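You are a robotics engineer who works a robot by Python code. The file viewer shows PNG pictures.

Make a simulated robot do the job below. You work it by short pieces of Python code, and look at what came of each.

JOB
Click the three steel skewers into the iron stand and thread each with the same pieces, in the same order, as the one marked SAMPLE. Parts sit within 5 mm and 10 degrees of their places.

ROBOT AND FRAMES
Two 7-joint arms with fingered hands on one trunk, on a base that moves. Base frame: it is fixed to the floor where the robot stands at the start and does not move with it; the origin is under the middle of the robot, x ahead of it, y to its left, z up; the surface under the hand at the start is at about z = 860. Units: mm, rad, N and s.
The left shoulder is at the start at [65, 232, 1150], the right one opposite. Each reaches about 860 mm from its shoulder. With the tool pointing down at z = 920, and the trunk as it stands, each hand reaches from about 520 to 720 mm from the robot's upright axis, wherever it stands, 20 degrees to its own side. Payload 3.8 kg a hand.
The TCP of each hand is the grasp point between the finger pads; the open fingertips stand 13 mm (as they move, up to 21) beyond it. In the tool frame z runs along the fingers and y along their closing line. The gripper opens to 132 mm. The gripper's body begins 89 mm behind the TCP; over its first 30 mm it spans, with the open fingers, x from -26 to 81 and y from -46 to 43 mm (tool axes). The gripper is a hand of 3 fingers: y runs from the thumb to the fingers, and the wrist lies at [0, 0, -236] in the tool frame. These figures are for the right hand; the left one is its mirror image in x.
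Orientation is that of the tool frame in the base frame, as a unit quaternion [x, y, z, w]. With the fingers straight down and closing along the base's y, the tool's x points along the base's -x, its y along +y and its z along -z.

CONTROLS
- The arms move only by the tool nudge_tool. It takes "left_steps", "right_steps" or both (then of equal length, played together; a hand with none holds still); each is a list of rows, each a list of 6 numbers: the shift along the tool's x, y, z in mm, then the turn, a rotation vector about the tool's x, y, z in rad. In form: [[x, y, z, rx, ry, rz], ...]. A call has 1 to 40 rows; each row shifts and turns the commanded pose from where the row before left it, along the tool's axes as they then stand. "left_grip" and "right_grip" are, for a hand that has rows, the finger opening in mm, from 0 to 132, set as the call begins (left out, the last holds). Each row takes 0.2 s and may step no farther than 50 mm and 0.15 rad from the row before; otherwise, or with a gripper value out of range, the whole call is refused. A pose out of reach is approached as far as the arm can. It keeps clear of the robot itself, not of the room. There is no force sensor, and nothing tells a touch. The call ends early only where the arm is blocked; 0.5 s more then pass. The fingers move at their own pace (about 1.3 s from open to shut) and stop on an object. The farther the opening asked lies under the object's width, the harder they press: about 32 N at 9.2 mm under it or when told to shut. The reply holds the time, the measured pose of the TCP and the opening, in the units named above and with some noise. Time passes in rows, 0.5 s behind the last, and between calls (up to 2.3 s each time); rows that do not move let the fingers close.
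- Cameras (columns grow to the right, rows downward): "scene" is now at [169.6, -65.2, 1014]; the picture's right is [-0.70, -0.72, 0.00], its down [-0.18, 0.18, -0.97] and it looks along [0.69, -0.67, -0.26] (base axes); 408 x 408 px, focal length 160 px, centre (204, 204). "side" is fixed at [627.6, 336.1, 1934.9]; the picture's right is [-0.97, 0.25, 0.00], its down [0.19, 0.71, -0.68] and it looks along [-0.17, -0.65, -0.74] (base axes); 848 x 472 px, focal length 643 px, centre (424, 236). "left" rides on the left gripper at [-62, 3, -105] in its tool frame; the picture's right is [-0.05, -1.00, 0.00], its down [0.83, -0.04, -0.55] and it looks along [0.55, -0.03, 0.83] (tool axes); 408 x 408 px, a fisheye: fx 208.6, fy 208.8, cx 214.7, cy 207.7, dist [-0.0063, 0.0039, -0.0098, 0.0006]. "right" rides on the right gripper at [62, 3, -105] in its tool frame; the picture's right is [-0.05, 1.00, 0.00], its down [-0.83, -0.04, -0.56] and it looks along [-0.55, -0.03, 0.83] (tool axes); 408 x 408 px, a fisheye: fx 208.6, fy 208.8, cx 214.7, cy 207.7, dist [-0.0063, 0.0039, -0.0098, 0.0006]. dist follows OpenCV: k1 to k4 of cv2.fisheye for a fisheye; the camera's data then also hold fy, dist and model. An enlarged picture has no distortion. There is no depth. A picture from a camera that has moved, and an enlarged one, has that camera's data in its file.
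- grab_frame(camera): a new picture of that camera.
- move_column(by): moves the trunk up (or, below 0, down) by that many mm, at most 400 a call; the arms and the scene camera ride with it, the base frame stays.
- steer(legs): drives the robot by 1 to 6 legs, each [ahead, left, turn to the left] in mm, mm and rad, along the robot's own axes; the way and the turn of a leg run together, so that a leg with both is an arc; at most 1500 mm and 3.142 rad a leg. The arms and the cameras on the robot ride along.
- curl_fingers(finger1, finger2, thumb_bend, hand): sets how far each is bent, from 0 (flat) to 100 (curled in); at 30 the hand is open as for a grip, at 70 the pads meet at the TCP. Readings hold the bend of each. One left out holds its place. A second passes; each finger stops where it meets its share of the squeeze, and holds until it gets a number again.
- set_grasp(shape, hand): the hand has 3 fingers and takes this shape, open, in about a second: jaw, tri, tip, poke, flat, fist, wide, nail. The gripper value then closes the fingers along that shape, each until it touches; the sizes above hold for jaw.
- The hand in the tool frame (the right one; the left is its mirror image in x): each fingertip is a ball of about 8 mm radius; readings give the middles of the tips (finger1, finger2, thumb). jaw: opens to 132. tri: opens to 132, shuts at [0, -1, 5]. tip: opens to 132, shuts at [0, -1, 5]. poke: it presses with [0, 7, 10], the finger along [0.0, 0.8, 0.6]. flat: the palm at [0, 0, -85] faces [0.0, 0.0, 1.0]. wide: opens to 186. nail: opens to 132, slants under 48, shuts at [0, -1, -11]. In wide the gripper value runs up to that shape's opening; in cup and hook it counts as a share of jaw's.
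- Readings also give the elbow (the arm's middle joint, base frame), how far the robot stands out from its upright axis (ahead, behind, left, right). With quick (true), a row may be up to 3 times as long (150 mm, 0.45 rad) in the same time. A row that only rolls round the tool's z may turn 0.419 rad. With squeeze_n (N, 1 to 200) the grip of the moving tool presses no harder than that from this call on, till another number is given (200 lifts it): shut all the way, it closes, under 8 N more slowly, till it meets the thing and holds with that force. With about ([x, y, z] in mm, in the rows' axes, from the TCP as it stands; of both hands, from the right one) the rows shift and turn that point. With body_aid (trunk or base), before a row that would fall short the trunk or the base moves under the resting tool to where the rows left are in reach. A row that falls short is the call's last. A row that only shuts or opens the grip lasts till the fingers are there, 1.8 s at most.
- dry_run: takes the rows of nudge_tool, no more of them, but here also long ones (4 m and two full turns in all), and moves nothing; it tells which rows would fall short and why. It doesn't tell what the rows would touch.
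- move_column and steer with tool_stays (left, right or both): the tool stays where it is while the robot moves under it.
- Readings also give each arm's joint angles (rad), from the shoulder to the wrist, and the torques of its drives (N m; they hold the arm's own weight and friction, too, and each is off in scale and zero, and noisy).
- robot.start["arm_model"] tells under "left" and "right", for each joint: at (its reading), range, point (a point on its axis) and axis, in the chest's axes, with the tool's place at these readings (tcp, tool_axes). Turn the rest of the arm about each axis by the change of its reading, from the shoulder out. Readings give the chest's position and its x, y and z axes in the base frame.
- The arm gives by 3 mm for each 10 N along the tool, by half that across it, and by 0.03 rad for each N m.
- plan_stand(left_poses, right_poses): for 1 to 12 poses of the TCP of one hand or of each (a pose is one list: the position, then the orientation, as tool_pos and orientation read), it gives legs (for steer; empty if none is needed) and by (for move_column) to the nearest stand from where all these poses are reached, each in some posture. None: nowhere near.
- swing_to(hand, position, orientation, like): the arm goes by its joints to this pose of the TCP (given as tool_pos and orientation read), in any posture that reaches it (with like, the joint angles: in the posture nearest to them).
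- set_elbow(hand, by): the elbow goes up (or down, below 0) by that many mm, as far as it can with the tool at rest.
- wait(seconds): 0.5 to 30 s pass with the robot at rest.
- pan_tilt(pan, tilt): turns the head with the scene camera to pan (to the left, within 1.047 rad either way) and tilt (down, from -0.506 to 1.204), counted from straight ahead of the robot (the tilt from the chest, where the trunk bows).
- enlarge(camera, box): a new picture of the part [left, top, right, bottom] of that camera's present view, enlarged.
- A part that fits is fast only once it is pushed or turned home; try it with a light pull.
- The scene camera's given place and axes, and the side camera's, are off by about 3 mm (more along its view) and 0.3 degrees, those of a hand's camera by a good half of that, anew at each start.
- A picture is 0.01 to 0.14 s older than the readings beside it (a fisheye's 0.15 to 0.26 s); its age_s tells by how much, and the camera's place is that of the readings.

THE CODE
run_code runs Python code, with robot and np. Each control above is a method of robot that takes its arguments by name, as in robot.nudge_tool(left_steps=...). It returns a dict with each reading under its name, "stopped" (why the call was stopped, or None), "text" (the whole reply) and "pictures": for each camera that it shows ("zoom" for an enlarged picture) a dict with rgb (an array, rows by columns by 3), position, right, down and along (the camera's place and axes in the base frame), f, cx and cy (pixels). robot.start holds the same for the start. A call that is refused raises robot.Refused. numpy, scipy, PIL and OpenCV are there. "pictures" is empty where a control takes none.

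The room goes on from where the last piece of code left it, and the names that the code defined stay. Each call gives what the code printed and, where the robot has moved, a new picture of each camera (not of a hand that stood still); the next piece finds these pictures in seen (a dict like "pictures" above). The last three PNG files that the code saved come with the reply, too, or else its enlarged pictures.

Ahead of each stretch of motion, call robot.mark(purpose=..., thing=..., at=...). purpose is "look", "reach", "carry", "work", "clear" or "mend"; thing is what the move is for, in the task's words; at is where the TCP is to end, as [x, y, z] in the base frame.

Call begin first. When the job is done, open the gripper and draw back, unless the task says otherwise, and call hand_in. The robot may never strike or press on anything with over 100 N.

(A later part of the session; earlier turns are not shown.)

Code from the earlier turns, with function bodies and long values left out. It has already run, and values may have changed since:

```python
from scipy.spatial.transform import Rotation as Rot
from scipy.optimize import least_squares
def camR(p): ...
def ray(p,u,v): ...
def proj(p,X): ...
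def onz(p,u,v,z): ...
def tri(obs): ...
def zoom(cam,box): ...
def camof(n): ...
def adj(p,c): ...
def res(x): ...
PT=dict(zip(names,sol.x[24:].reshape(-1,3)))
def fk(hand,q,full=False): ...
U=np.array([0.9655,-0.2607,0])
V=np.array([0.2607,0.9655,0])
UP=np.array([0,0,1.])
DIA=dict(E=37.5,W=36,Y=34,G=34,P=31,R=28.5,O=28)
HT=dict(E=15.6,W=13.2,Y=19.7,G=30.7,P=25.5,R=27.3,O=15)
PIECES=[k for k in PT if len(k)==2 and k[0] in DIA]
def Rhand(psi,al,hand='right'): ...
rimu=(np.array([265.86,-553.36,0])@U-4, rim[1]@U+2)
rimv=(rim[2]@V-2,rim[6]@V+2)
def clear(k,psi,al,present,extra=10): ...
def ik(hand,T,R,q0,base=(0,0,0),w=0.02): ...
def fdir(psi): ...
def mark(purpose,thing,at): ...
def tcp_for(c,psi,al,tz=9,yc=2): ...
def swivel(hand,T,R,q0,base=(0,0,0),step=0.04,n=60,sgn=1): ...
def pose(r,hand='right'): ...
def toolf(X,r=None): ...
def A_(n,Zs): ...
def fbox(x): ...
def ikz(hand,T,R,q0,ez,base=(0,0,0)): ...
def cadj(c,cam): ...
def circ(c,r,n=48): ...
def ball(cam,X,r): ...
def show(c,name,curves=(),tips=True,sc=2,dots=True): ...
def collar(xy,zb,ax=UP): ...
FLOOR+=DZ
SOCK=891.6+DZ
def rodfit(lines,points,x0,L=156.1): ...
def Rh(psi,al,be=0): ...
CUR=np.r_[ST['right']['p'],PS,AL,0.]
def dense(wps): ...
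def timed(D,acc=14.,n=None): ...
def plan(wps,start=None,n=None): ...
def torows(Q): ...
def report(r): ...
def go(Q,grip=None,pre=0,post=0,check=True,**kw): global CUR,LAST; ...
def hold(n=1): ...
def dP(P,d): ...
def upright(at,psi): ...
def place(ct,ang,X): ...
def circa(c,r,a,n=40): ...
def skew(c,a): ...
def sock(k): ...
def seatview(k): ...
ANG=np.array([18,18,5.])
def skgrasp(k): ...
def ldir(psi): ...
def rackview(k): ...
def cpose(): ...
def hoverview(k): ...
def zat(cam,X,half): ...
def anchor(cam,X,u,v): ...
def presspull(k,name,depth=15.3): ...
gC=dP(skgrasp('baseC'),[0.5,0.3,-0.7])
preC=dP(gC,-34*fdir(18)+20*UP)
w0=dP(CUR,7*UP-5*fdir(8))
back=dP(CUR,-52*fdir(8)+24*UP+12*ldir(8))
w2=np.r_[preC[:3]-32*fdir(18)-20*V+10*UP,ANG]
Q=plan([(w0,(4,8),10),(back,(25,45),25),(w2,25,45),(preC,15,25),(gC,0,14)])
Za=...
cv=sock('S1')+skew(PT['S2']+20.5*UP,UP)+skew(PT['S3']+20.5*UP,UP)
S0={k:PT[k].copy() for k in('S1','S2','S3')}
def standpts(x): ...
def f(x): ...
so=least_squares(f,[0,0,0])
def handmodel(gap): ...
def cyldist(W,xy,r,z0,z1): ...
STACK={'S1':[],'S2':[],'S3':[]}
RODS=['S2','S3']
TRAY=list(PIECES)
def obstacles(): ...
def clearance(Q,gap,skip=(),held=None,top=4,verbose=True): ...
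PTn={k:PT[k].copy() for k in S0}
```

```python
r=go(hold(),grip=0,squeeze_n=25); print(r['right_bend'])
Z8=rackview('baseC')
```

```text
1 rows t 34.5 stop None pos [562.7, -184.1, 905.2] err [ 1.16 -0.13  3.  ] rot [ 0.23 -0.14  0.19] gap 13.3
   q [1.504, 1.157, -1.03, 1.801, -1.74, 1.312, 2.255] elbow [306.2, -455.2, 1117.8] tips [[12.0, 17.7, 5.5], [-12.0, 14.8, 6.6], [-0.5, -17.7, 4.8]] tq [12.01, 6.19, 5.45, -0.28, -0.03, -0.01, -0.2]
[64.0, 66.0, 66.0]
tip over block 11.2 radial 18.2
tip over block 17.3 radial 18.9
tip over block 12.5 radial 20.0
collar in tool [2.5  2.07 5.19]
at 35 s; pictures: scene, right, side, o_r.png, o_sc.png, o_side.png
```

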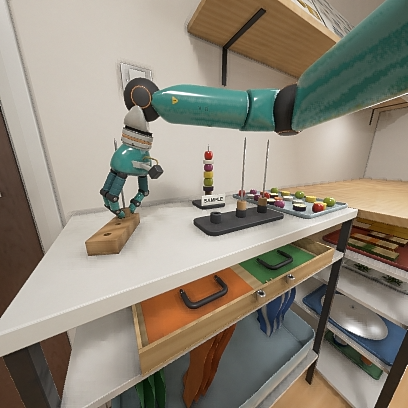

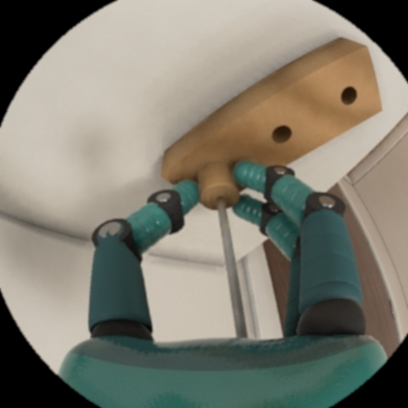

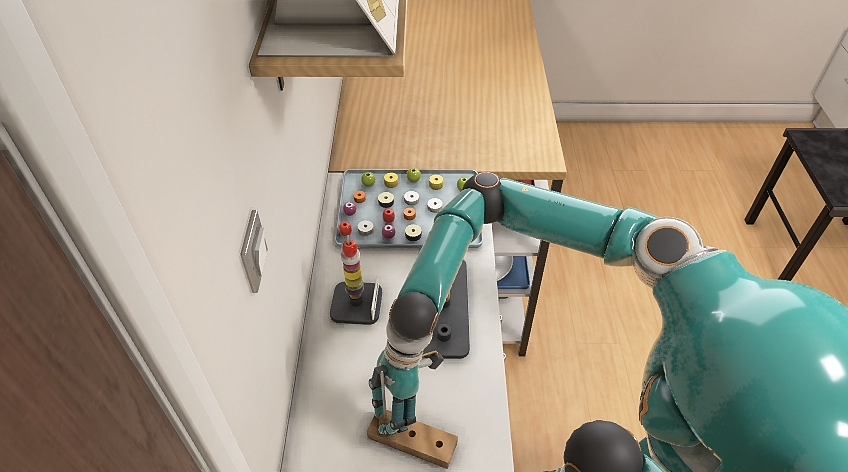

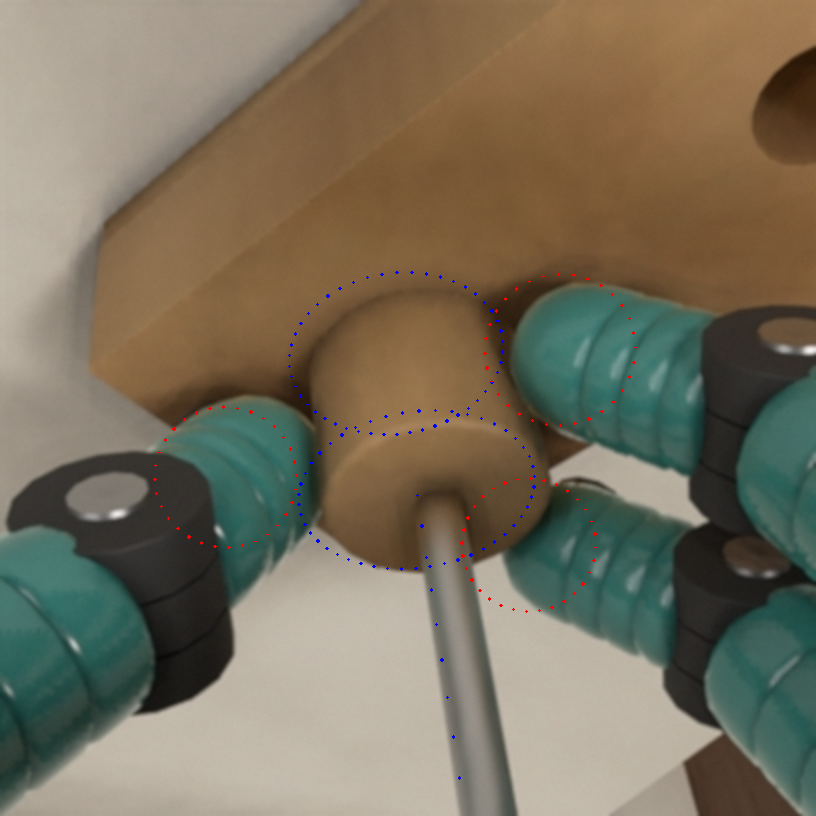

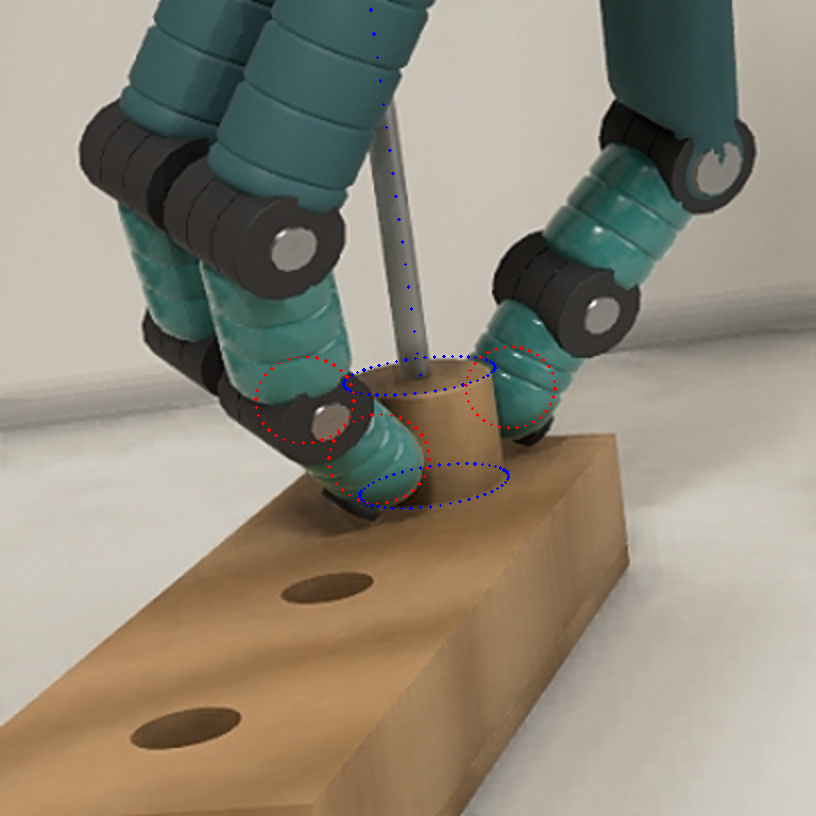

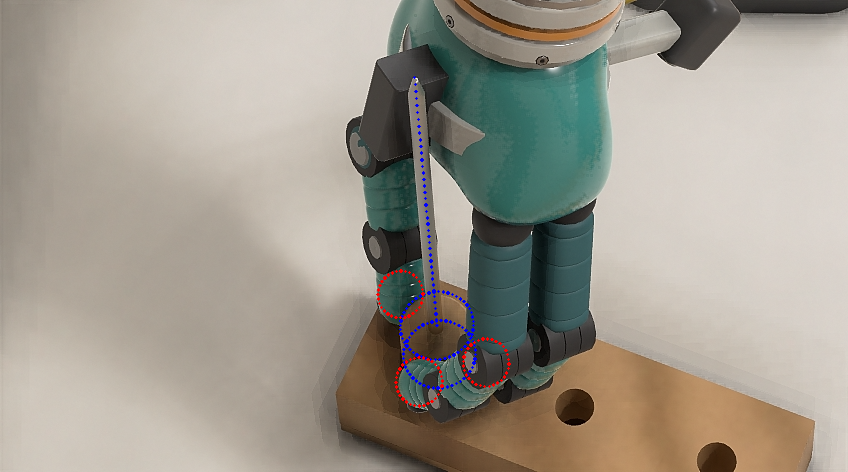

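```python
ct=np.array([2.0,2.0,-3.75]); ang=np.array([8,15,5.3]); at=UP@Rh(*ang)
Ph=place(ct-38.5*at,ang,PT['S1']+6.5*UP)
Q=plan([(dP(CUR,24*UP),0,14),(dP(CUR,46*UP),(22,35),22),(dP(Ph,16*UP),(40,12),45),(Ph,0,14)])
cl=clearance(Q,22); assert cl[0][0]>8
mark('carry','third steel skewer',Ph[:3])
r=go(Q,post=1)
Z9=hoverview('S1')
```

```text
clearance [(12.8, 'S2rod', 10.0, [6.0, -26.0, -120.0]), (28.0, 'S1sock', 10.0, [12.0, 19.0, 5.0]), (37.2, 'S2col', 10.0, [3.0, -33.0, -13.0]), (51.3, 'S2sock', 10.0, [3.0, -33.0, -13.0])]
11 rows t 37.1 stop None pos [413.2, -342.9, 934.6] err [-0.82 -0.53 -0.61] rot [ 0.14 -0.01  0.01] gap 14.8
   q [1.241, 1.899, -0.937, 2.244, -1.438, 1.077, 2.194] elbow [119.6, -541.4, 1224.0] tips [[11.7, 16.7, 5.4], [-11.5, 12.0, 4.6], [-0.2, -14.1, 3.5]] tq [6.16, 8.16, 5.97, -0.91, -0.11, -0.34, -0.11]
at 37 s; pictures: scene, right, side, o_r.png, o_sc.png, o_side.png
```

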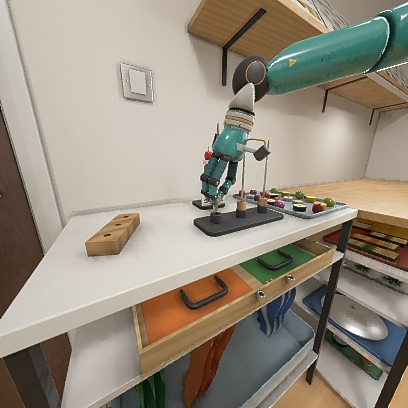

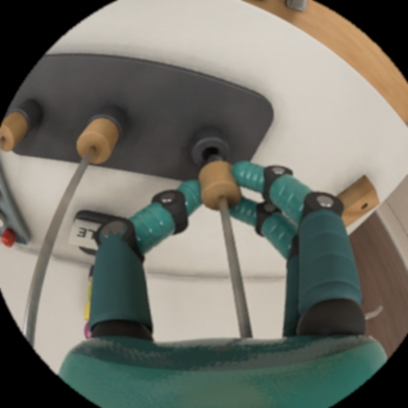

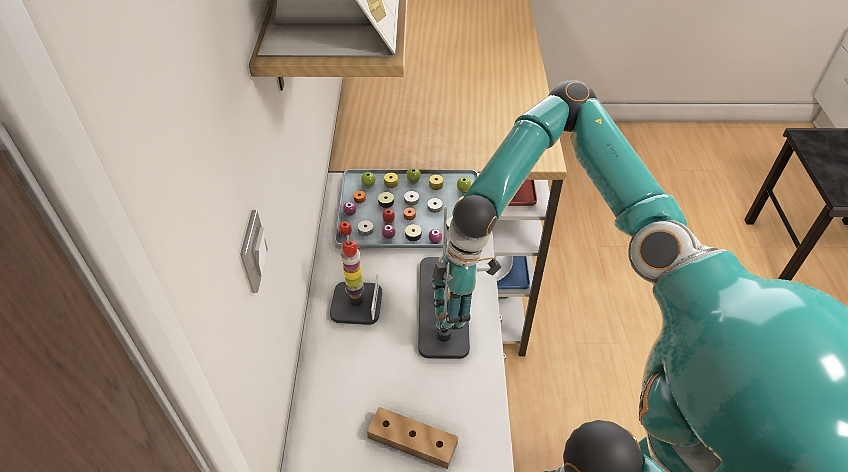

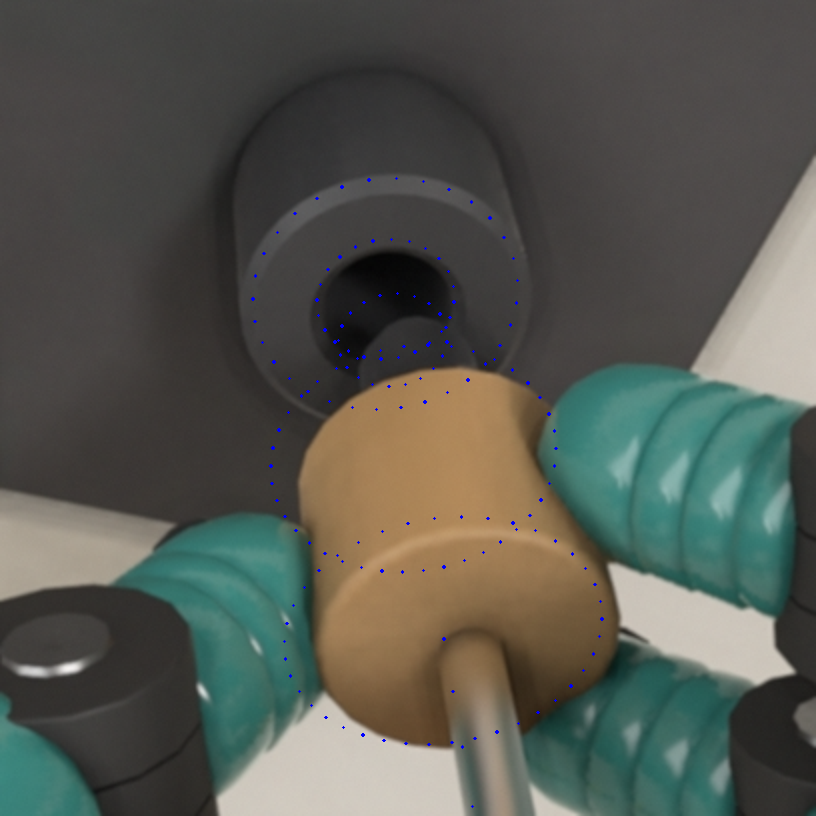

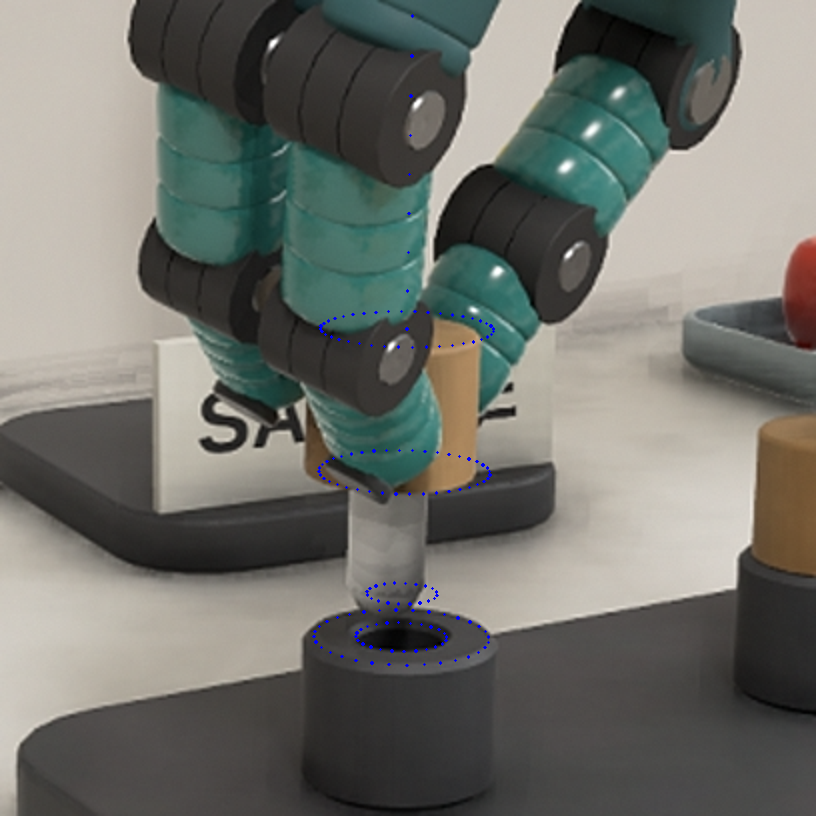

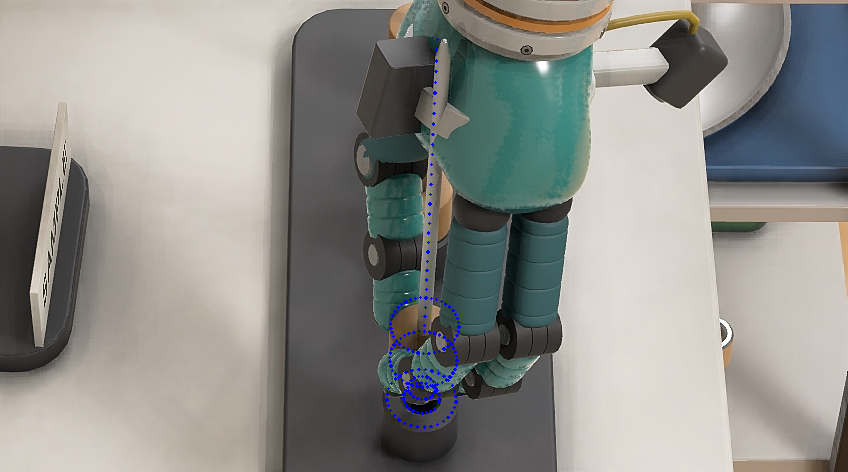

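```python
S=PT['S1']; p,R=cpose()
cr=anchor(Z9['r'],S,388/2,308/2); cs=anchor(Z9['sc'],S,401/2,638/2); cd=anchor(Z9['side'],S,420,400)
c,a,e=rodfit([(cr,500/2,810/2),(cr,417.5/2,368/2),(cs,388/2,500/2),(cd,427,290)],[(cr,473/2,649/2,0),(cs,385/2,604/2,-38.5),(cd,444,41,156.1)],p+R@ct)
print(c,a,'tilt',np.degrees(np.arccos(a[2])),e); d=c-38.5*a-S; print('stub-socket',d)
assert np.abs(e).max()<1.2 and np.linalg.norm(d[:2])<4 and d[2]>3
ct=(c-p)@R; at=a@R; ang=upright(at,8); print(ct,ang)
P1=place(ct-38.5*at,ang,S+2.5*UP); P2=dP(P1,-10.5*UP)
mark('work','third steel skewer into the iron stand',P2[:3]-10*UP)
r=go(plan([(P1,0,4),(P2,0,5)]))
Z9=hoverview('S1')
```

```text
[ 411.32 -339.16  937.76] [-0.02 -0.01  1.  ] tilt 1.3923311661821003 [ 0.07 -0.32  0.04 -0.17 -0.25 -0.24 -0.31  0.18 -0.    0.38 -0.    0.08 -0.07]
stub-socket [1.22 2.39 5.78]
[ 1.58  3.77 -2.71] [ 8.   13.7   4.78]
5 rows t 38.5 stop None pos [413.9, -344.8, 921.2] err [ 0.33 -0.48 -0.23] rot [ 0.19 -0.21 -0.13] gap 14.8
   q [1.22, 1.871, -0.949, 2.238, -1.478, 1.082, 2.21] elbow [127.5, -543.2, 1217.1] tips [[11.7, 16.7, 5.4], [-11.5, 12.0, 4.6], [-0.2, -14.1, 3.5]] tq [6.56, 8.23, 6.22, -1.14, -0.07, -0.32, -0.11]
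at 39 s; pictures: scene, right, side, o_r.png, o_sc.png, o_side.png
```

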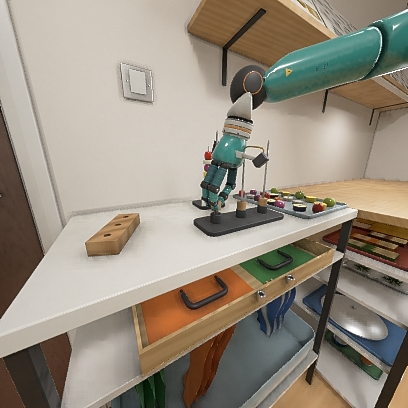

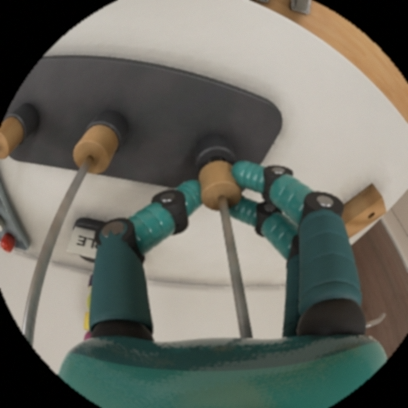

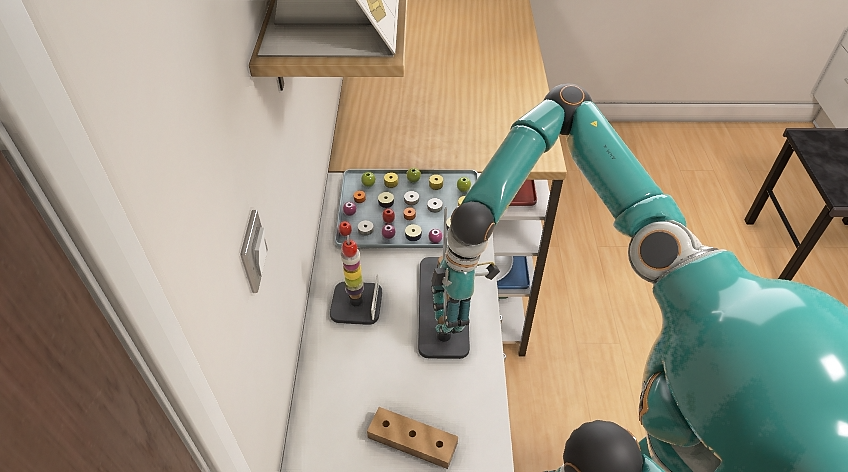

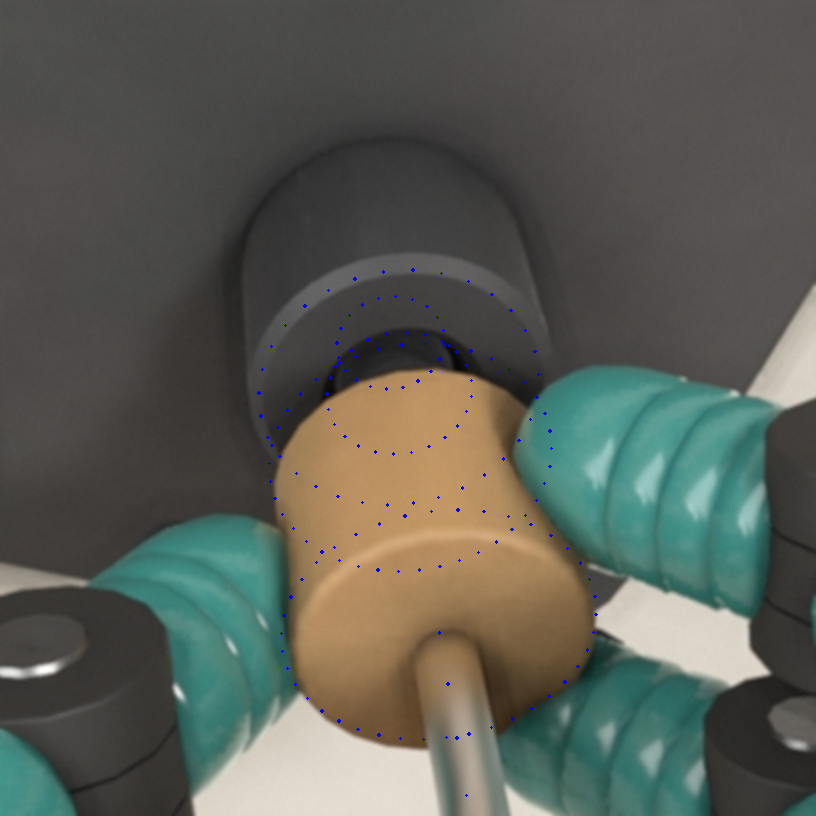

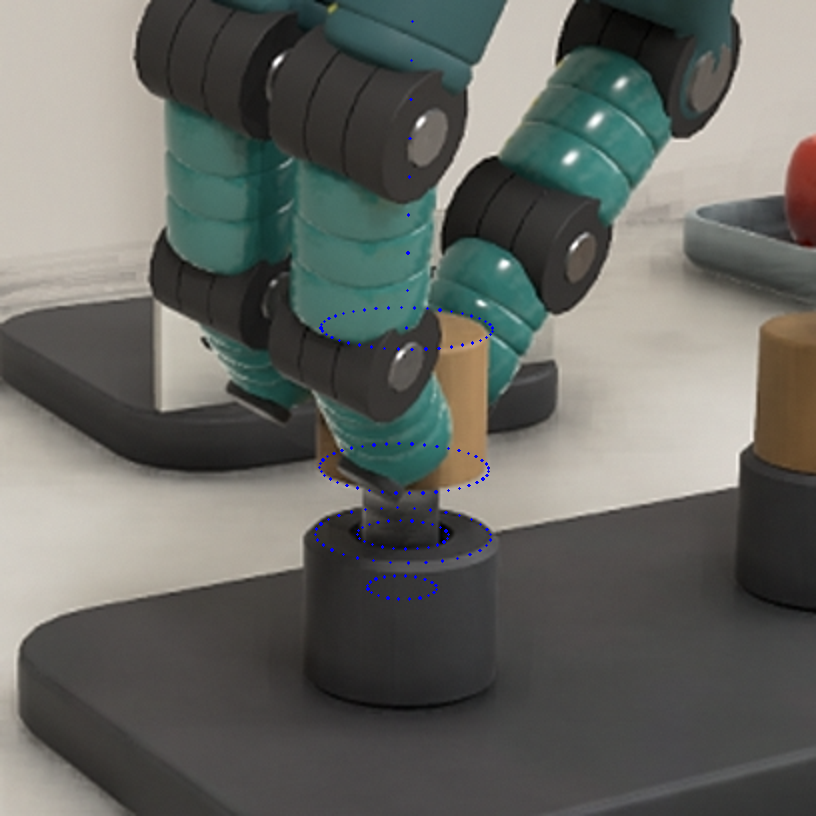

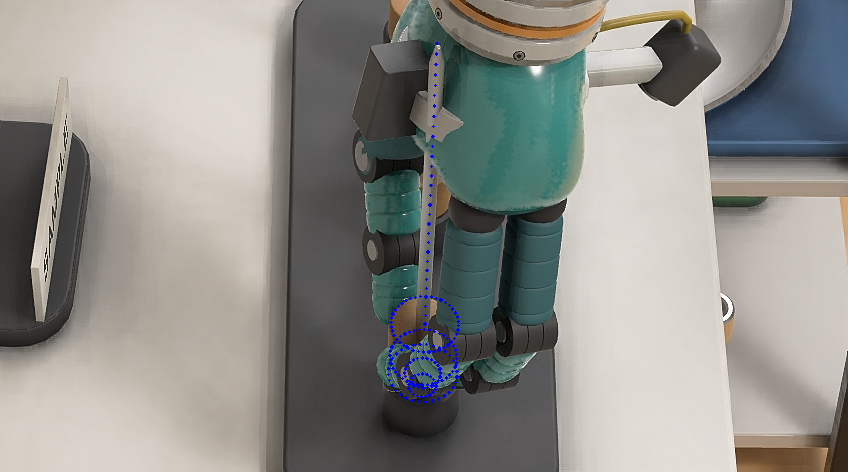

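```python
presspull('S1','third steel skewer')
```

```text
5 rows t 39.9 stop None pos [411.9, -344.0, 909.9] err [-1.67  0.32  3.77] rot [ 0.07 -0.1  -0.14] gap 14.8
   q [1.201, 1.855, -0.96, 2.234, -1.504, 1.066, 2.217] elbow [128.6, -544.2, 1210.9] tips [[12.1, 15.5, 5.0], [-12.2, 13.0, 3.4], [-0.2, -14.1, 3.5]] tq [4.52, 6.4, 3.72, -0.86, 0.09, 0.04, -0.19]
4 rows t 40.8 stop None pos [413.6, -343.0, 911.6] err [ 0.03  1.32 -2.33] rot [ 0.05  0.24 -0.12] gap 14.3
   q [1.204, 1.855, -0.955, 2.234, -1.496, 1.075, 2.217] elbow [128.6, -544.2, 1210.9] tips [[12.1, 15.5, 5.0], [-12.5, 13.3, 4.7], [-0.2, -14.1, 3.5]] tq [9.47, 10.4, 8.72, -1.54, -0.18, -0.47, -0.13]
at 41 s; pictures: scene, right, side, o_pressed.png, o_pulled.png, o_side.png
```

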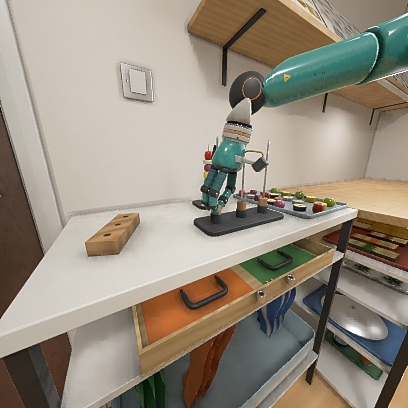

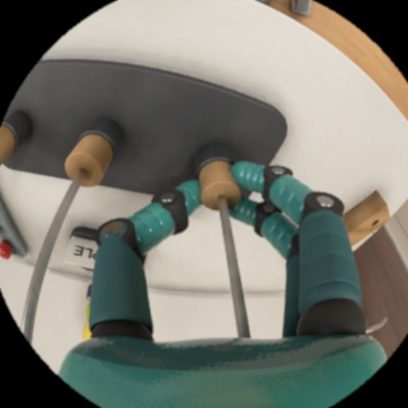

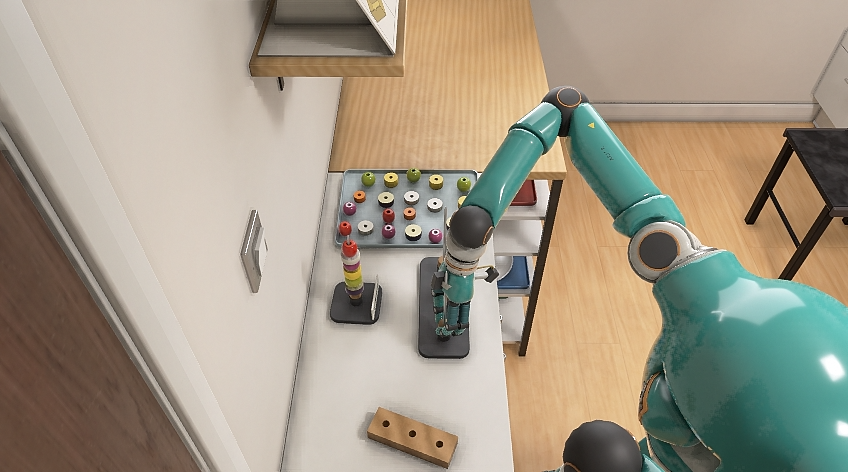

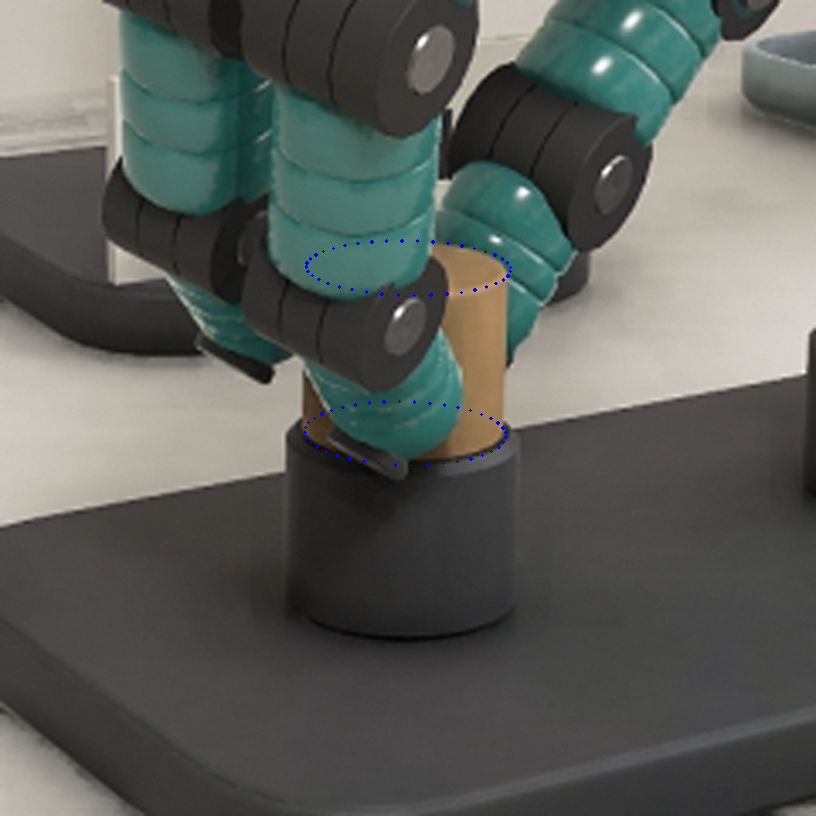

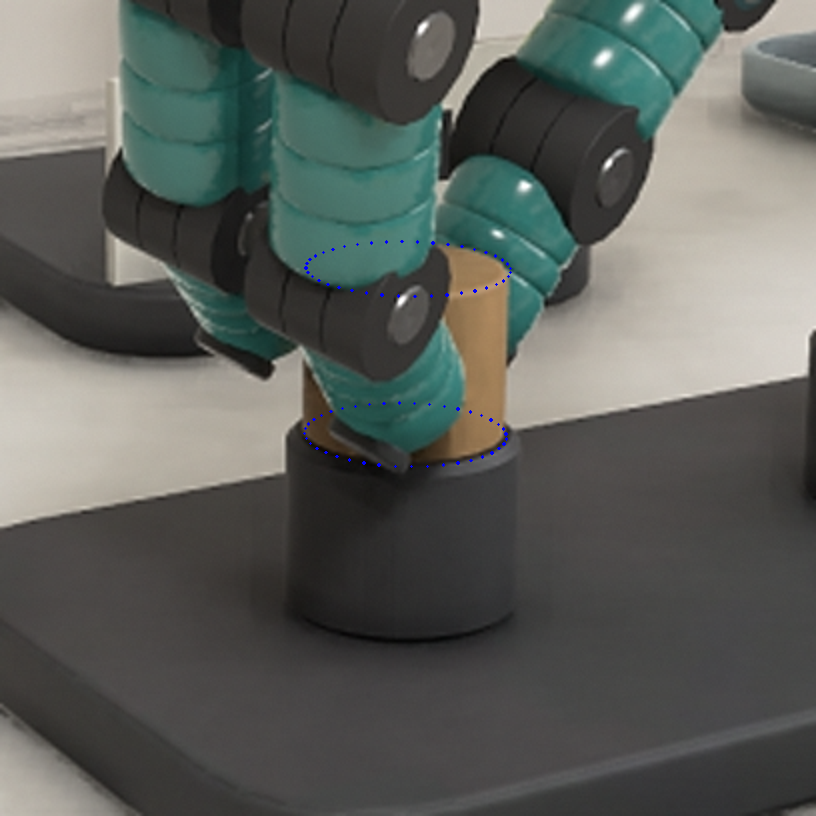

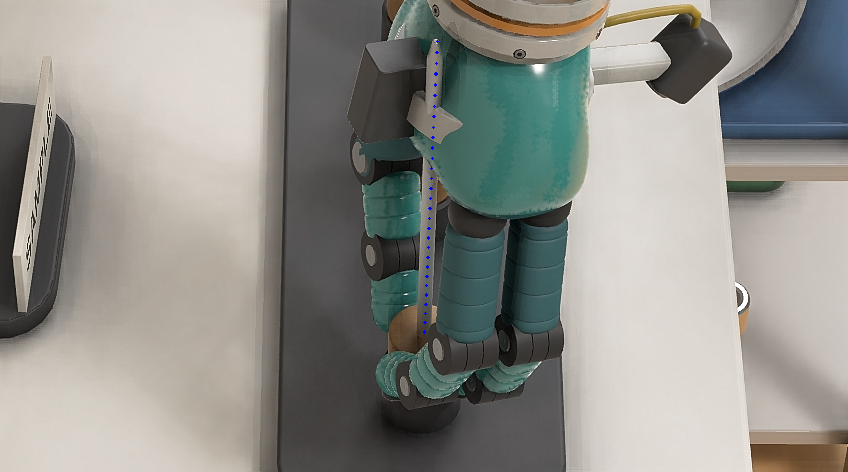

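```python
RODS=['S1','S2','S3']
GH=dict(E=None,W=None,Y=11.5,G=17.0,P=14.5,R=15.5)   # mean tip height over the floor
def grasp_pose(k,psi,al,be,xy=None):
    t=k[0]; g=(DIA[t]+7)/2+8; R=Rh(psi,al,be); tips=np.array([[12,g,5.3],[-12,g,5.3],[0,-g,3.7]])@R.T
    X=PT[k] if xy is None else xy
    P=np.r_[np.array([X[0],X[1],0])-R@np.array([0,1.3,4.3]),psi,al,be]
    zlow=FLOOR+9.5-tips[:,2].min(); zmean=FLOOR+(GH[t] or 0)-(tips[:2,2].mean()+tips[2,2])/2
    P[2]=max(zlow,zmean); return P
RIM=(rimu[0]+5,rimu[1]-5,rimv[0]+5,rimv[1]-5)
def static_clear(k,P):
    H,nf=handmodel(DIA[k[0]]+7); W=P[:3]+H[:,:3]@Rh(*P[3:]).T; d={}
    for o,(xy,r,z0,z1) in OB.items():
        if o!=k: d[o]=float((cyldist(W,xy,r,z0,z1)-H[:,3]).min())
    u=W@U;v=W@V; dr=np.min([u-RIM[0],RIM[1]-u,v-RIM[2],RIM[3]-v],axis=0); dz=W[:,2]-873.2
    dd=np.where(dz>0,np.hypot(np.maximum(dr,0)+np.maximum(-dr-5,0),dz),dr); d['rim']=float((dd-H[:,3]).min())
    return d
OB=obstacles(); TARG=[k for k in PIECES if k[0]!='O']
PSI=np.arange(-60,181,5); MODES={'t':(19,4.5),'v':(0,1.5)}
CL={}
for k in TARG:
    for m in MODES:
        for psi in PSI: CL[k,m,psi]=static_clear(k,grasp_pose(k,psi,*MODES[m]))
fixed=lambda o: o not in TARG
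print('      '+''.join('%4d'%p for p in PSI[::3]))
for k in sorted(TARG,key=lambda k:'EGYPWR'.index(k[0])):
    for m in (['t'] if k[0] in 'EGY' else ['v']):
        print(k,m,'A',''.join('%4.0f'%min(CL[k,m,p].values()) for p in PSI[::3]))
        print(k,m,'F',''.join('%4.0f'%min(v for o,v in CL[k,m,p].items() if fixed(o)) for p in PSI[::3]))
```

```text
-60 -45 -30 -15   0  15  30  45  60  75  90 105 120 135 150 165 180
E1 t A    6  -5  -9  -5  -3  -2   3   1  -2   1   3   5  -1  -3   1  -5  -8
E1 t F   19  26  27  16   9   7  11  11   4   1   3  11  21  33  42  33  21
E2 t A  -13  -2   1   3  11  11   9  -1 -13 -15 -12 -10 -10  -9  -1   9   8
E2 t F   14  12  13  15  20  15  11   9  10  12  16  19  21  20  16  14  13
E3 t A   -2  -4  -4  -2   0  -7 -12 -12  -8  -9 -11  -6   5  -0  -3  -4  -3
E3 t F   -2  -4  -4  -2   0   1   3   6  11  17  19  11   5  -0  -3  -4  -3
G1 t A    1   2   4   3   4   6   1  -4  -5  -1   1   1   4   3   2   4   8
G1 t F    1   2   4   3   4   6  10  14  19  16  13   8   5   3   2   4   8
G2 t A   -0  -0  -0  -0  -0  -0  -2  -1   4  -1  -4  -2  -1  -1  -1  -1  -1
G2 t F   -0  -0  -0  -0  -0  -0  -0   2   8   5   0  -1  -1  -1  -1  -1  -1
G3 t A    3  -0  -0   4   6   2  -1  -1  -1  -1   1   6   7   8   5   0   0
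G3 t F    4   9  15  12   6   2  -1  -1  -1  -1   1   6   7   8  11  15  16
Y1 t A   -4  -0  -2  -3  -2  -0   4  -7 -15 -13 -15  -9  -4  -2  -3  -1   2
Y1 t F    6   1  -2  -3  -2  -0   4   8  13  13   7   2  -1  -2  -3  -1   2
Y2 t A   12   6   3   2   3   4  -1  -6 -11 -10  -2   7   3   2   2   3   5
Y2 t F   12   6   3   2   3   4   8  11  18  18  11   7   3   2   2   3   7
Y3 t A   -0  -2 -13 -13 -10  -7  -6  -6  -6  -6  -2   1  -1  -9  -8  -4 -11
Y3 t F   -0   5  10   9   3  -2  -5  -6  -6  -6  -2   1   2   3   7  12  14
P1 v A   -1  -3  -2   2  -1   1  -1  -1  -1  -1  -1  -2  -4  -1  -2  -4  -1
P1 v F   -1  -3  -2   2   6   1  -1  -1  -1  -1  -1  -2  -4  -1  -2  -4  -1
P2 v A    1  -0  -6  -9  -8  -3   1  -1  -1   1  -1  -1  -2  -8 -10  -7 -10
P2 v F    1  -0   0   2   0  -0   1   4   8  14  18  12   6   2   0  -0   1
P3 v A   -1  -1  -1  -1  -1  -1  -1  -3  -5  -3   1   1  -1  -1  -1  -1  -1
P3 v F   -1  -1  -1  -1  -1  -1  -1  -1  -1   3   7   1  -1  -1  -1  -1  -1
W1 v A    1  -4  -4  -2  -5  -2  -2   0  -0  -2  -2   3   9   2  -3  -4   0
W1 v F    1  -4  -4  -2  -5  -2   6  14  22  30  30  22  12   4  -3  -4   0
W2 v A    3   6   9   8   8  10   4  -1  -1   5   2   3   8   8   8  10   7
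W2 v F    3   6  13  24  33  41  41  31  20  11   6   5   8  15  25  36  45
W3 v A  -12  -1   8   9   6  -3 -10 -10  -9 -12 -14 -11  -7  -6   2   5  -0
W3 v F   10   8   8   9   8   8  10  14  17  16  17  19  15  12   9   8   9
R1 v A   -2  -7  -9  -6  -8  -8  -4   3  -1  -1   3  -1  -1   1  -5  -9  -6
R1 v F    6  14  21  28  23  16   9   3  -1  -1   3  -1  -1   3   9  16  23
R2 v A   -6  -5  -0  -1  -4  -4   0  -1   0  -2  -6  -6  -2   1  -4  -5  -3
R2 v F   -0  -0   1  -1  -0   1   0  -1   0   3   0  -1   0   1  -0  -1   1
R3 v A    1  -0  -1   0   4  -0  -0  -4  -5  -4  -2  -5  -5  -2   2   0  -1
R3 v F    1  -0  -1   0   4  -0  -0   0   1   2   1   0  -0  -0   4   0  -1
at 41 s; pictures: none, as the robot has not moved
```

```python
zt=zat('side',np.array([400,-700,870.]),50)
def uv(u,v,z): return u*U+v*V+z*UP
def rect(b,z): return np.array([uv(u,v,z) for u in np.linspace(b[0],b[1],40) for v in b[2:]]+[uv(u,v,z) for v in np.linspace(b[2],b[3],40) for u in b[:2]])
RIM=(401.5,721.5,-705.5,-463.5)
show(zt,'o_side',[rect(RIM,873.2)]+[circ(PT[k],DIA[k[0]]/2 if k[0] in'EWYO' else 4.7,20) for k in PIECES],sc=2,tips=False)
```

```text
at 41 s; pictures: o_side.png
```

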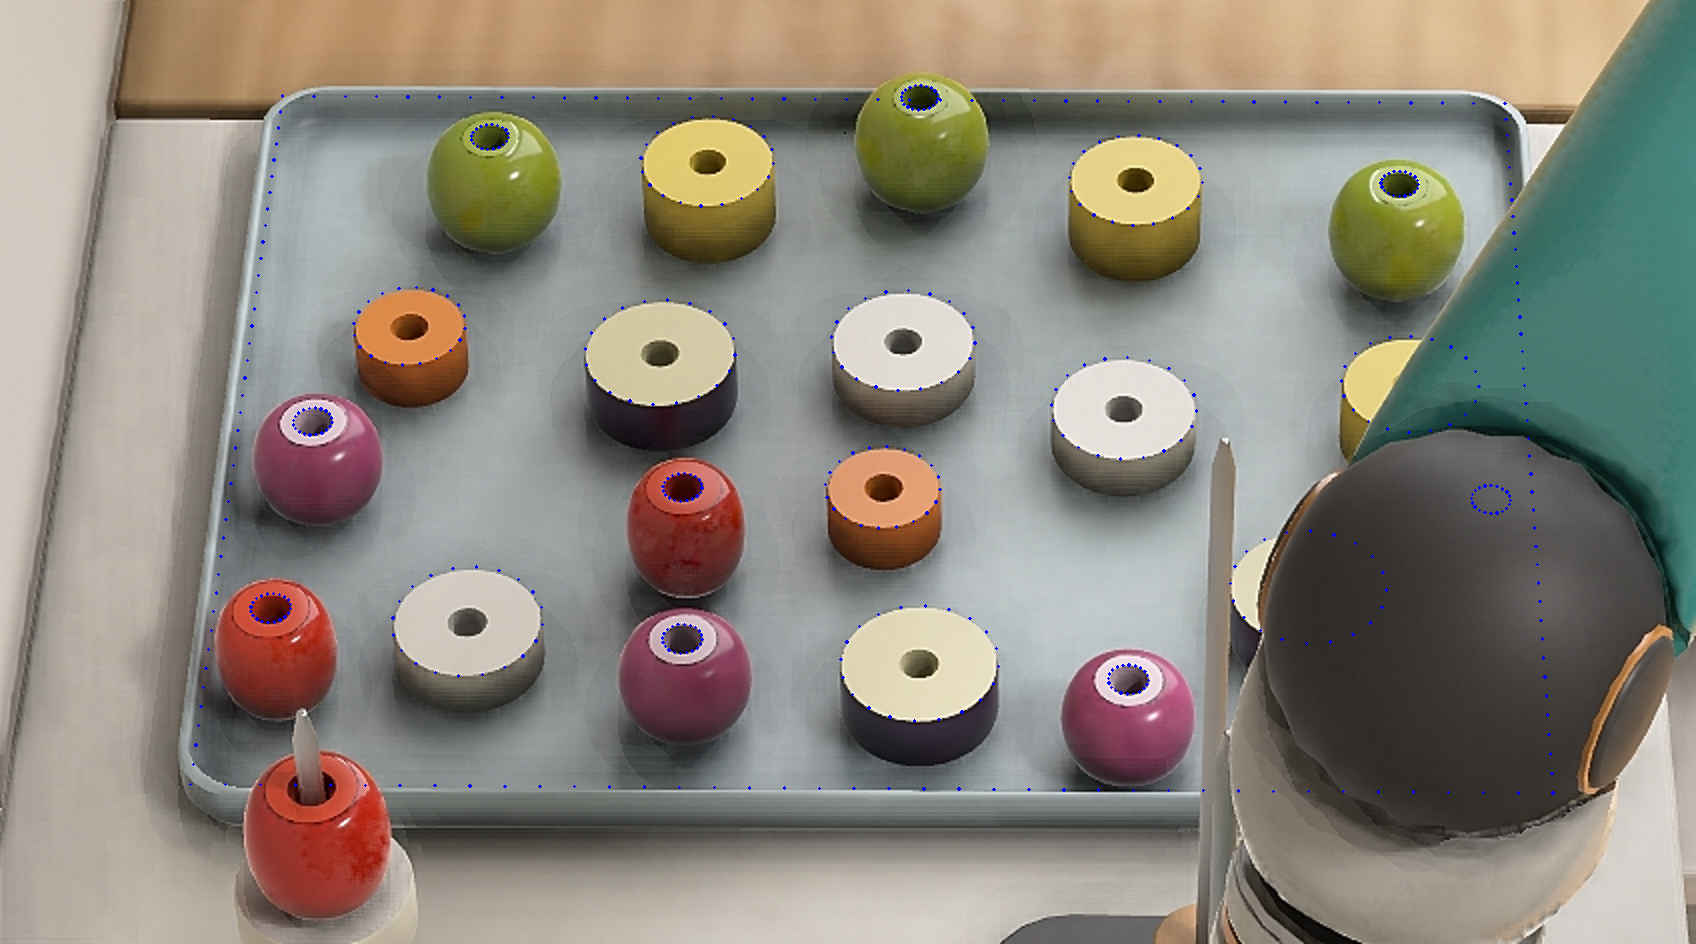

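```python
RIM=(401.0,722.5,-707.5,-463.5)
HL=dict(E=[0],W=[0],Y=[11.5,13.5],G=[16.5,19.5],P=[14,17],R=[15,18])
MODES={'t':(19,4.5),'v':(0,1.5)}
EXTRA=6.5
def grasp_pose(k,psi,al,be,h,xy=None):
    t=k[0]; g=(DIA[t]+EXTRA)/2+8; R=Rh(psi,al,be); tips=np.array([[12,g,5.3],[-12,g,5.3],[0,-g,3.7]])@R.T
    X=PT[k] if xy is None else xy
    P=np.r_[np.array([X[0],X[1],0])-R@np.array([0,1.0,4.3]),psi,al,be]
    P[2]=max(FLOOR+9.5-tips[:,2].min(),FLOOR+h-(tips[:2,2].mean()+tips[2,2])/2); return P
def static_clear(k,P):
    H,nf=handmodel(DIA[k[0]]+EXTRA); W=P[:3]+H[:,:3]@Rh(*P[3:]).T; d={}
    for o,(xy,r,z0,z1) in OB.items():
        if o==k: continue
        if o[0] in'GPR' and len(o)==2:   # round pieces
            c=np.array([xy[0],xy[1],FLOOR+HT[o[0]]/2]); w=W-c; e=max(0,HT[o[0]]/2-r*0.88); w[:,2]=np.maximum(w[:,2]-e,0)
            d[o]=float((np.linalg.norm(w,axis=1)-r-H[:,3]).min())
        else: d[o]=float((cyldist(W,xy,r,z0,z1)-H[:,3]).min())
    u=W@U;v=W@V; dr=np.min([u-RIM[0],RIM[1]-u,v-RIM[2],RIM[3]-v],axis=0); dz=W[:,2]-873.2
    dd=np.where(dz>0,np.hypot(np.maximum(dr,0)+np.maximum(-dr-4,0),dz),dr); d['rim']=float((dd-H[:,3]).min())
    return d
BASE=np.array([0,-120.,0]); SH=np.array([65,-232,1150.])+BASE
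OB=obstacles(); CFG={}
for k in TARG:
    rows=[];M=[];F=[];C=[]
    for m in {'E':'t','G':'t','Y':'tv','P':'tv','R':'tv','W':'v'}[k[0]]:
        for psi in np.arange(-45,126,5):
            for hi,h in enumerate(HL[k[0]]):
                P=grasp_pose(k,psi,*MODES[m],h); wr=P[:3]+Rh(*P[3:])@[0,0,-236]; dist=np.linalg.norm(wr-SH)
                az=np.degrees(np.arctan2(wr[1]-SH[1],wr[0]-SH[0]))
                if dist>598 or dist<265 or psi<az-5: continue
                d=static_clear(k,P)
                rows.append((m,int(psi),h,round(dist))); M.append([d.get(o,99) for o in TARG]); F.append(min(v for o,v in d.items() if o not in TARG))
                C.append(max(0,abs(psi-15)-20)*0.012+hi*0.35+(0.4 if (k[0]=='Y' and m=='v') else 0)+(0.3 if (k[0] in'PR' and m=='t') else 0))
    CFG[k]=(rows,np.array(M),np.array(F),np.array(C)); print(k,len(rows),end='; ')
from functools import lru_cache
REL={k:sum(1<<j for j in range(18) if len(CFG[k][0]) and CFG[k][1][:,j].min()<8) for k in TARG}
@lru_cache(None)
def bestcfg(k,mask):
    rows,M,F,C=CFG[k]; idx=[j for j in range(18) if mask>>j&1]
    cl=np.minimum(F,M[:,idx].min(1)) if idx else F
    cost=C+6*np.exp(-np.minimum(cl,8)/1.6); i=int(cost.argmin()); return cost[i],rows[i],cl[i]
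TY=['EGYPWR'.index(k[0]) for k in TARG]
@lru_cache(None)
def dp(mask):
    if mask==0: return 0,()
    cnt=[3]*6
    for j in range(18):
        if mask>>j&1: cnt[TY[j]]-=1
    best=(1e9,())
    for j in range(18):
        if mask>>j&1 and (TY[j]==0 or cnt[TY[j]-1]>cnt[TY[j]]):
            k=TARG[j]; c,row,cl=bestcfg(k,mask&REL[k]); r,seq=dp(mask&~(1<<j))
            if c+r<best[0]-1e-9: best=(c+r,((k,row,round(cl,1),'S%d'%(cnt[TY[j]]+1)),)+seq)
    return best
tot,SEQ=dp((1<<18)-1); print(tot)
for x in SEQ: print(x)
```

```text
G1 24; Y1 104; G2 44; Y2 140; G3 70; E1 24; W1 35; W2 35; Y3 140; P1 32; R1 140; R2 140; E2 35; R3 102; W3 34; P2 136; E3 35; P3 140; 4.726773611144274
('E2', ('t', 0, 0, 337), np.float64(11.0), 'S1')
('G3', ('t', -5, 16.5, 415), np.float64(5.7), 'S1')
('Y2', ('t', 25, 11.5, 504), np.float64(8.4), 'S1')
('P3', ('v', 95, 17, 388), np.float64(5.5), 'S1')
('W3', ('v', -5, 0, 544), np.float64(6.9), 'S1')
('R2', ('t', 50, 18, 386), np.float64(4.8), 'S1')
('E3', ('t', 50, 0, 459), np.float64(6.4), 'S2')
('G1', ('t', 10, 16.5, 596), np.float64(8.0), 'S2')
('Y3', ('t', -10, 11.5, 357), np.float64(8.0), 'S2')
('P2', ('v', 60, 14, 492), np.float64(6.7), 'S2')
('W2', ('v', -5, 0, 443), np.float64(23.4), 'S2')
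('R1', ('v', 20, 15, 512), np.float64(8.6), 'S2')
('E1', ('t', 25, 0, 542), np.float64(9.0), 'S3')
('G2', ('t', 50, 16.5, 583), np.float64(7.3), 'S3')
('Y1', ('t', 35, 11.5, 593), np.float64(7.6), 'S3')
('P1', ('t', 5, 14, 561), np.float64(5.6), 'S3')
('W1', ('v', 35, 0, 503), np.float64(9.1), 'S3')
('R3', ('v', 0, 15, 583), np.float64(5.1), 'S3')
at 41 s; pictures: none, as the robot has not moved
```

```python
def buildcfg(base,dmax=598):
    SH=np.array([65,-232,1150.])+base; out={}
    for k in TARG:
        rows=[];M=[];F=[];C=[]
        for m in {'E':'t','G':'t','Y':'tv','P':'tv','R':'tv','W':'v'}[k[0]]:
            for psi in np.arange(-45,126,5):
                for hi,h in enumerate(HL[k[0]]):
                    P=grasp_pose(k,psi,*MODES[m],h); wr=P[:3]+Rh(*P[3:])@[0,0,-236]; dist=np.linalg.norm(wr-SH)
                    az=np.degrees(np.arctan2(wr[1]-SH[1],wr[0]-SH[0]))
                    if dist>dmax or dist<280 or psi<az+5: continue
                    key=(k,m,int(psi),h)
                    if key not in SC: SC[key]=static_clear(k,P)
                    d=SC[key]
                    rows.append((m,int(psi),h,round(dist))); M.append([d.get(o,99) for o in TARG]); F.append(min(v for o,v in d.items() if o not in TARG))
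                    C.append(max(0,abs(psi-15)-15)*0.012+hi*0.35+(0.4 if (k[0]=='Y' and m=='v') else 0)+(0.2 if (k[0] in'PR' and m=='t') else 0)+max(0,dist-570)*0.01)
        out[k]=(rows,np.array(M),np.array(F),np.array(C))
    return out
SC={}; CF=[buildcfg(np.zeros(3)),buildcfg(np.array([0,-135.,0]))]
def bestcfg(ph,k,mask):
    rows,M,F,C=CF[ph][k]
    if not rows: return 1e6,None,0
    idx=[j for j in range(18) if mask>>j&1]
    cl=np.minimum(F,M[:,idx].min(1)); cost=C+6*np.exp(-np.minimum(cl,8)/1.6); i=int(cost.argmin()); return cost[i],rows[i],float(cl[i])
@lru_cache(None)
def dp(mask):
    n=18-bin(mask).count('1')
    if n==18: return 0,()
    best=(1e9,())
    for j in range(18):
        if mask>>j&1 and TY[j]==n%6:
            k=TARG[j]; c,row,cl=bestcfg(int(n>=6),k,mask); r,seq=dp(mask&~(1<<j))
            if c+r<best[0]-1e-9: best=(c+r,((k,row,round(cl,1),'S%d'%(n//6+1)),)+seq)
    return best
tot,SEQ=dp((1<<18)-1); print(tot)
for x in SEQ: print(x)
```

```text
5.449513252990045
('E2', ('t', 0, 0, 444), 11.0, 'S1')
('G3', ('t', 0, 16.5, 539), 5.4, 'S1')
('Y2', ('t', 0, 11.5, 582), 5.5, 'S1')
('P3', ('v', 95, 17, 473), 5.5, 'S1')
('W2', ('v', 0, 0, 543), 20.1, 'S1')
('R2', ('t', 50, 18, 498), 4.8, 'S1')
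('E3', ('t', 50, 0, 448), 6.4, 'S2')
('G1', ('t', 0, 16.5, 570), 6.8, 'S2')
('Y3', ('t', -10, 11.5, 343), 8.0, 'S2')
('P2', ('t', 35, 14, 474), 4.6, 'S2')
('W1', ('v', 35, 0, 491), 9.1, 'S2')
('R3', ('v', 0, 15, 575), 5.1, 'S2')
('E1', ('t', 30, 0, 536), 8.3, 'S3')
('G2', ('t', 50, 16.5, 570), 7.3, 'S3')
('Y1', ('t', 30, 11.5, 573), 6.7, 'S3')
('P1', ('v', 0, 14, 594), 8.1, 'S3')
('W3', ('v', 25, 0, 538), 8.6, 'S3')
('R1', ('v', 0, 15, 501), 23.1, 'S3')
at 41 s; pictures: none, as the robot has not moved
```

```python
NAME=dict(E='eggplant slice',G='green ball',Y='yellow slice',P='purple onion',W='white slice',R='red tomato')
def gpose(i):
    k,(m,psi,h,_),cl,S=SEQ[i]; return grasp_pose(k,psi,*MODES[m],h)
def Puv(u,v,z,ang): return np.r_[uv(u,v,z),ang]
G=gpose(0); pre=dP(G,45*UP)
w0=dP(CUR,7*UP-5*fdir(8))
back=np.r_[CUR[:3]-72*U+26*UP+2*V,4,16,4.7]
w2=Puv(CUR[:3]@U-66,-440,940,[0,19,4.5])
Q=plan([(w0,(4,8),10),(back,(28,45),28),(w2,45,45),(pre,0,35)]); print(Q.round(0))
cl=clearance(Q[1:],44,top=6); assert min(c[0] for c in cl if c[1]!='S1col')>5
mark('reach',NAME['E'],pre[:3])
r=go(Q,grip=44,pre=2,post=1)
```

```text
[[ 414. -344.  914.    8.   14.    5.]
 [ 408. -345.  920.    8.   14.    5.]
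 [ 389. -339.  927.    7.   14.    5.]
 [ 364. -331.  934.    5.   15.    5.]
 [ 339. -352.  940.    4.   16.    5.]
 [ 327. -395.  940.    3.   17.    5.]
 [ 317. -438.  940.    2.   18.    5.]
 [ 307. -481.  940.    1.   18.    5.]
 [ 299. -524.  939.    0.   19.    5.]
 [ 297. -562.  936.    0.   19.    5.]
 [ 301. -596.  931.    0.   19.    4.]
 [ 303. -617.  927.    0.   19.    4.]
 [ 304. -626.  926.    0.   19.    4.]]
clearance [(-2.8, 'S1rod', 0.6, [-40.0, 0.0, -108.0]), (8.4, 'S2rod', 0.4, [3.0, -51.0, -42.0]), (10.0, 'S1col', 0.0, [-12.0, 30.0, 5.0]), (18.8, 'S2col', 0.1, [3.0, -41.0, -13.0]), (19.2, 'S1sock', 0.0, [12.0, 30.0, 5.0]), (32.1, 'S2sock', 0.0, [3.0, -41.0, -13.0])]
Traceback (most recent call last):
  File "code62", line 11, in <module>
    cl=clearance(Q[1:],44,top=6); assert min(c[0] for c in cl if c[1]!='S1col')>5
                                         ^^^^^^^^^^^^^^^^^^^^^^^^^^^^^^^^^^^^^^^^
AssertionError
at 41 s; pictures: none, as the robot has not moved
```

```python
w0=dP(CUR,14*UP-24*fdir(8)-0.5*ldir(8))
back=np.r_[CUR[:3]-72*U+26*UP-4*V,4,16,4.7]
Q=plan([(w0,(8,10),14),(back,(24,45),28),(w2,45,45),(pre,0,35)])
cl=clearance(Q,44,top=4); assert cl[0][0]>0 and min(c[0] for c in cl if c[1][:2]!='S1')>5
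mark('reach',NAME['E'],pre[:3])
r=go(Q,grip=44,pre=2,post=1)
```

```text
clearance [(-5.8, 'S1rod', 0.0, [-6.0, 13.0, -104.0]), (2.7, 'S2rod', 2.0, [3.0, -51.0, -42.0]), (8.0, 'S1col', 1.2, [-12.0, 30.0, 5.0]), (12.8, 'S1sock', 0.0, [12.0, 30.0, 5.0])]
Traceback (most recent call last):
  File "code63", line 5, in <module>
    cl=clearance(Q,44,top=4); assert cl[0][0]>0 and min(c[0] for c in cl if c[1][:2]!='S1')>5
                                     ^^^^^^^^^^^^^^^^^^^^^^^^^^^^^^^^^^^^^^^^^^^^^^^^^^^^^^^^
AssertionError
at 41 s; pictures: none, as the robot has not moved
```

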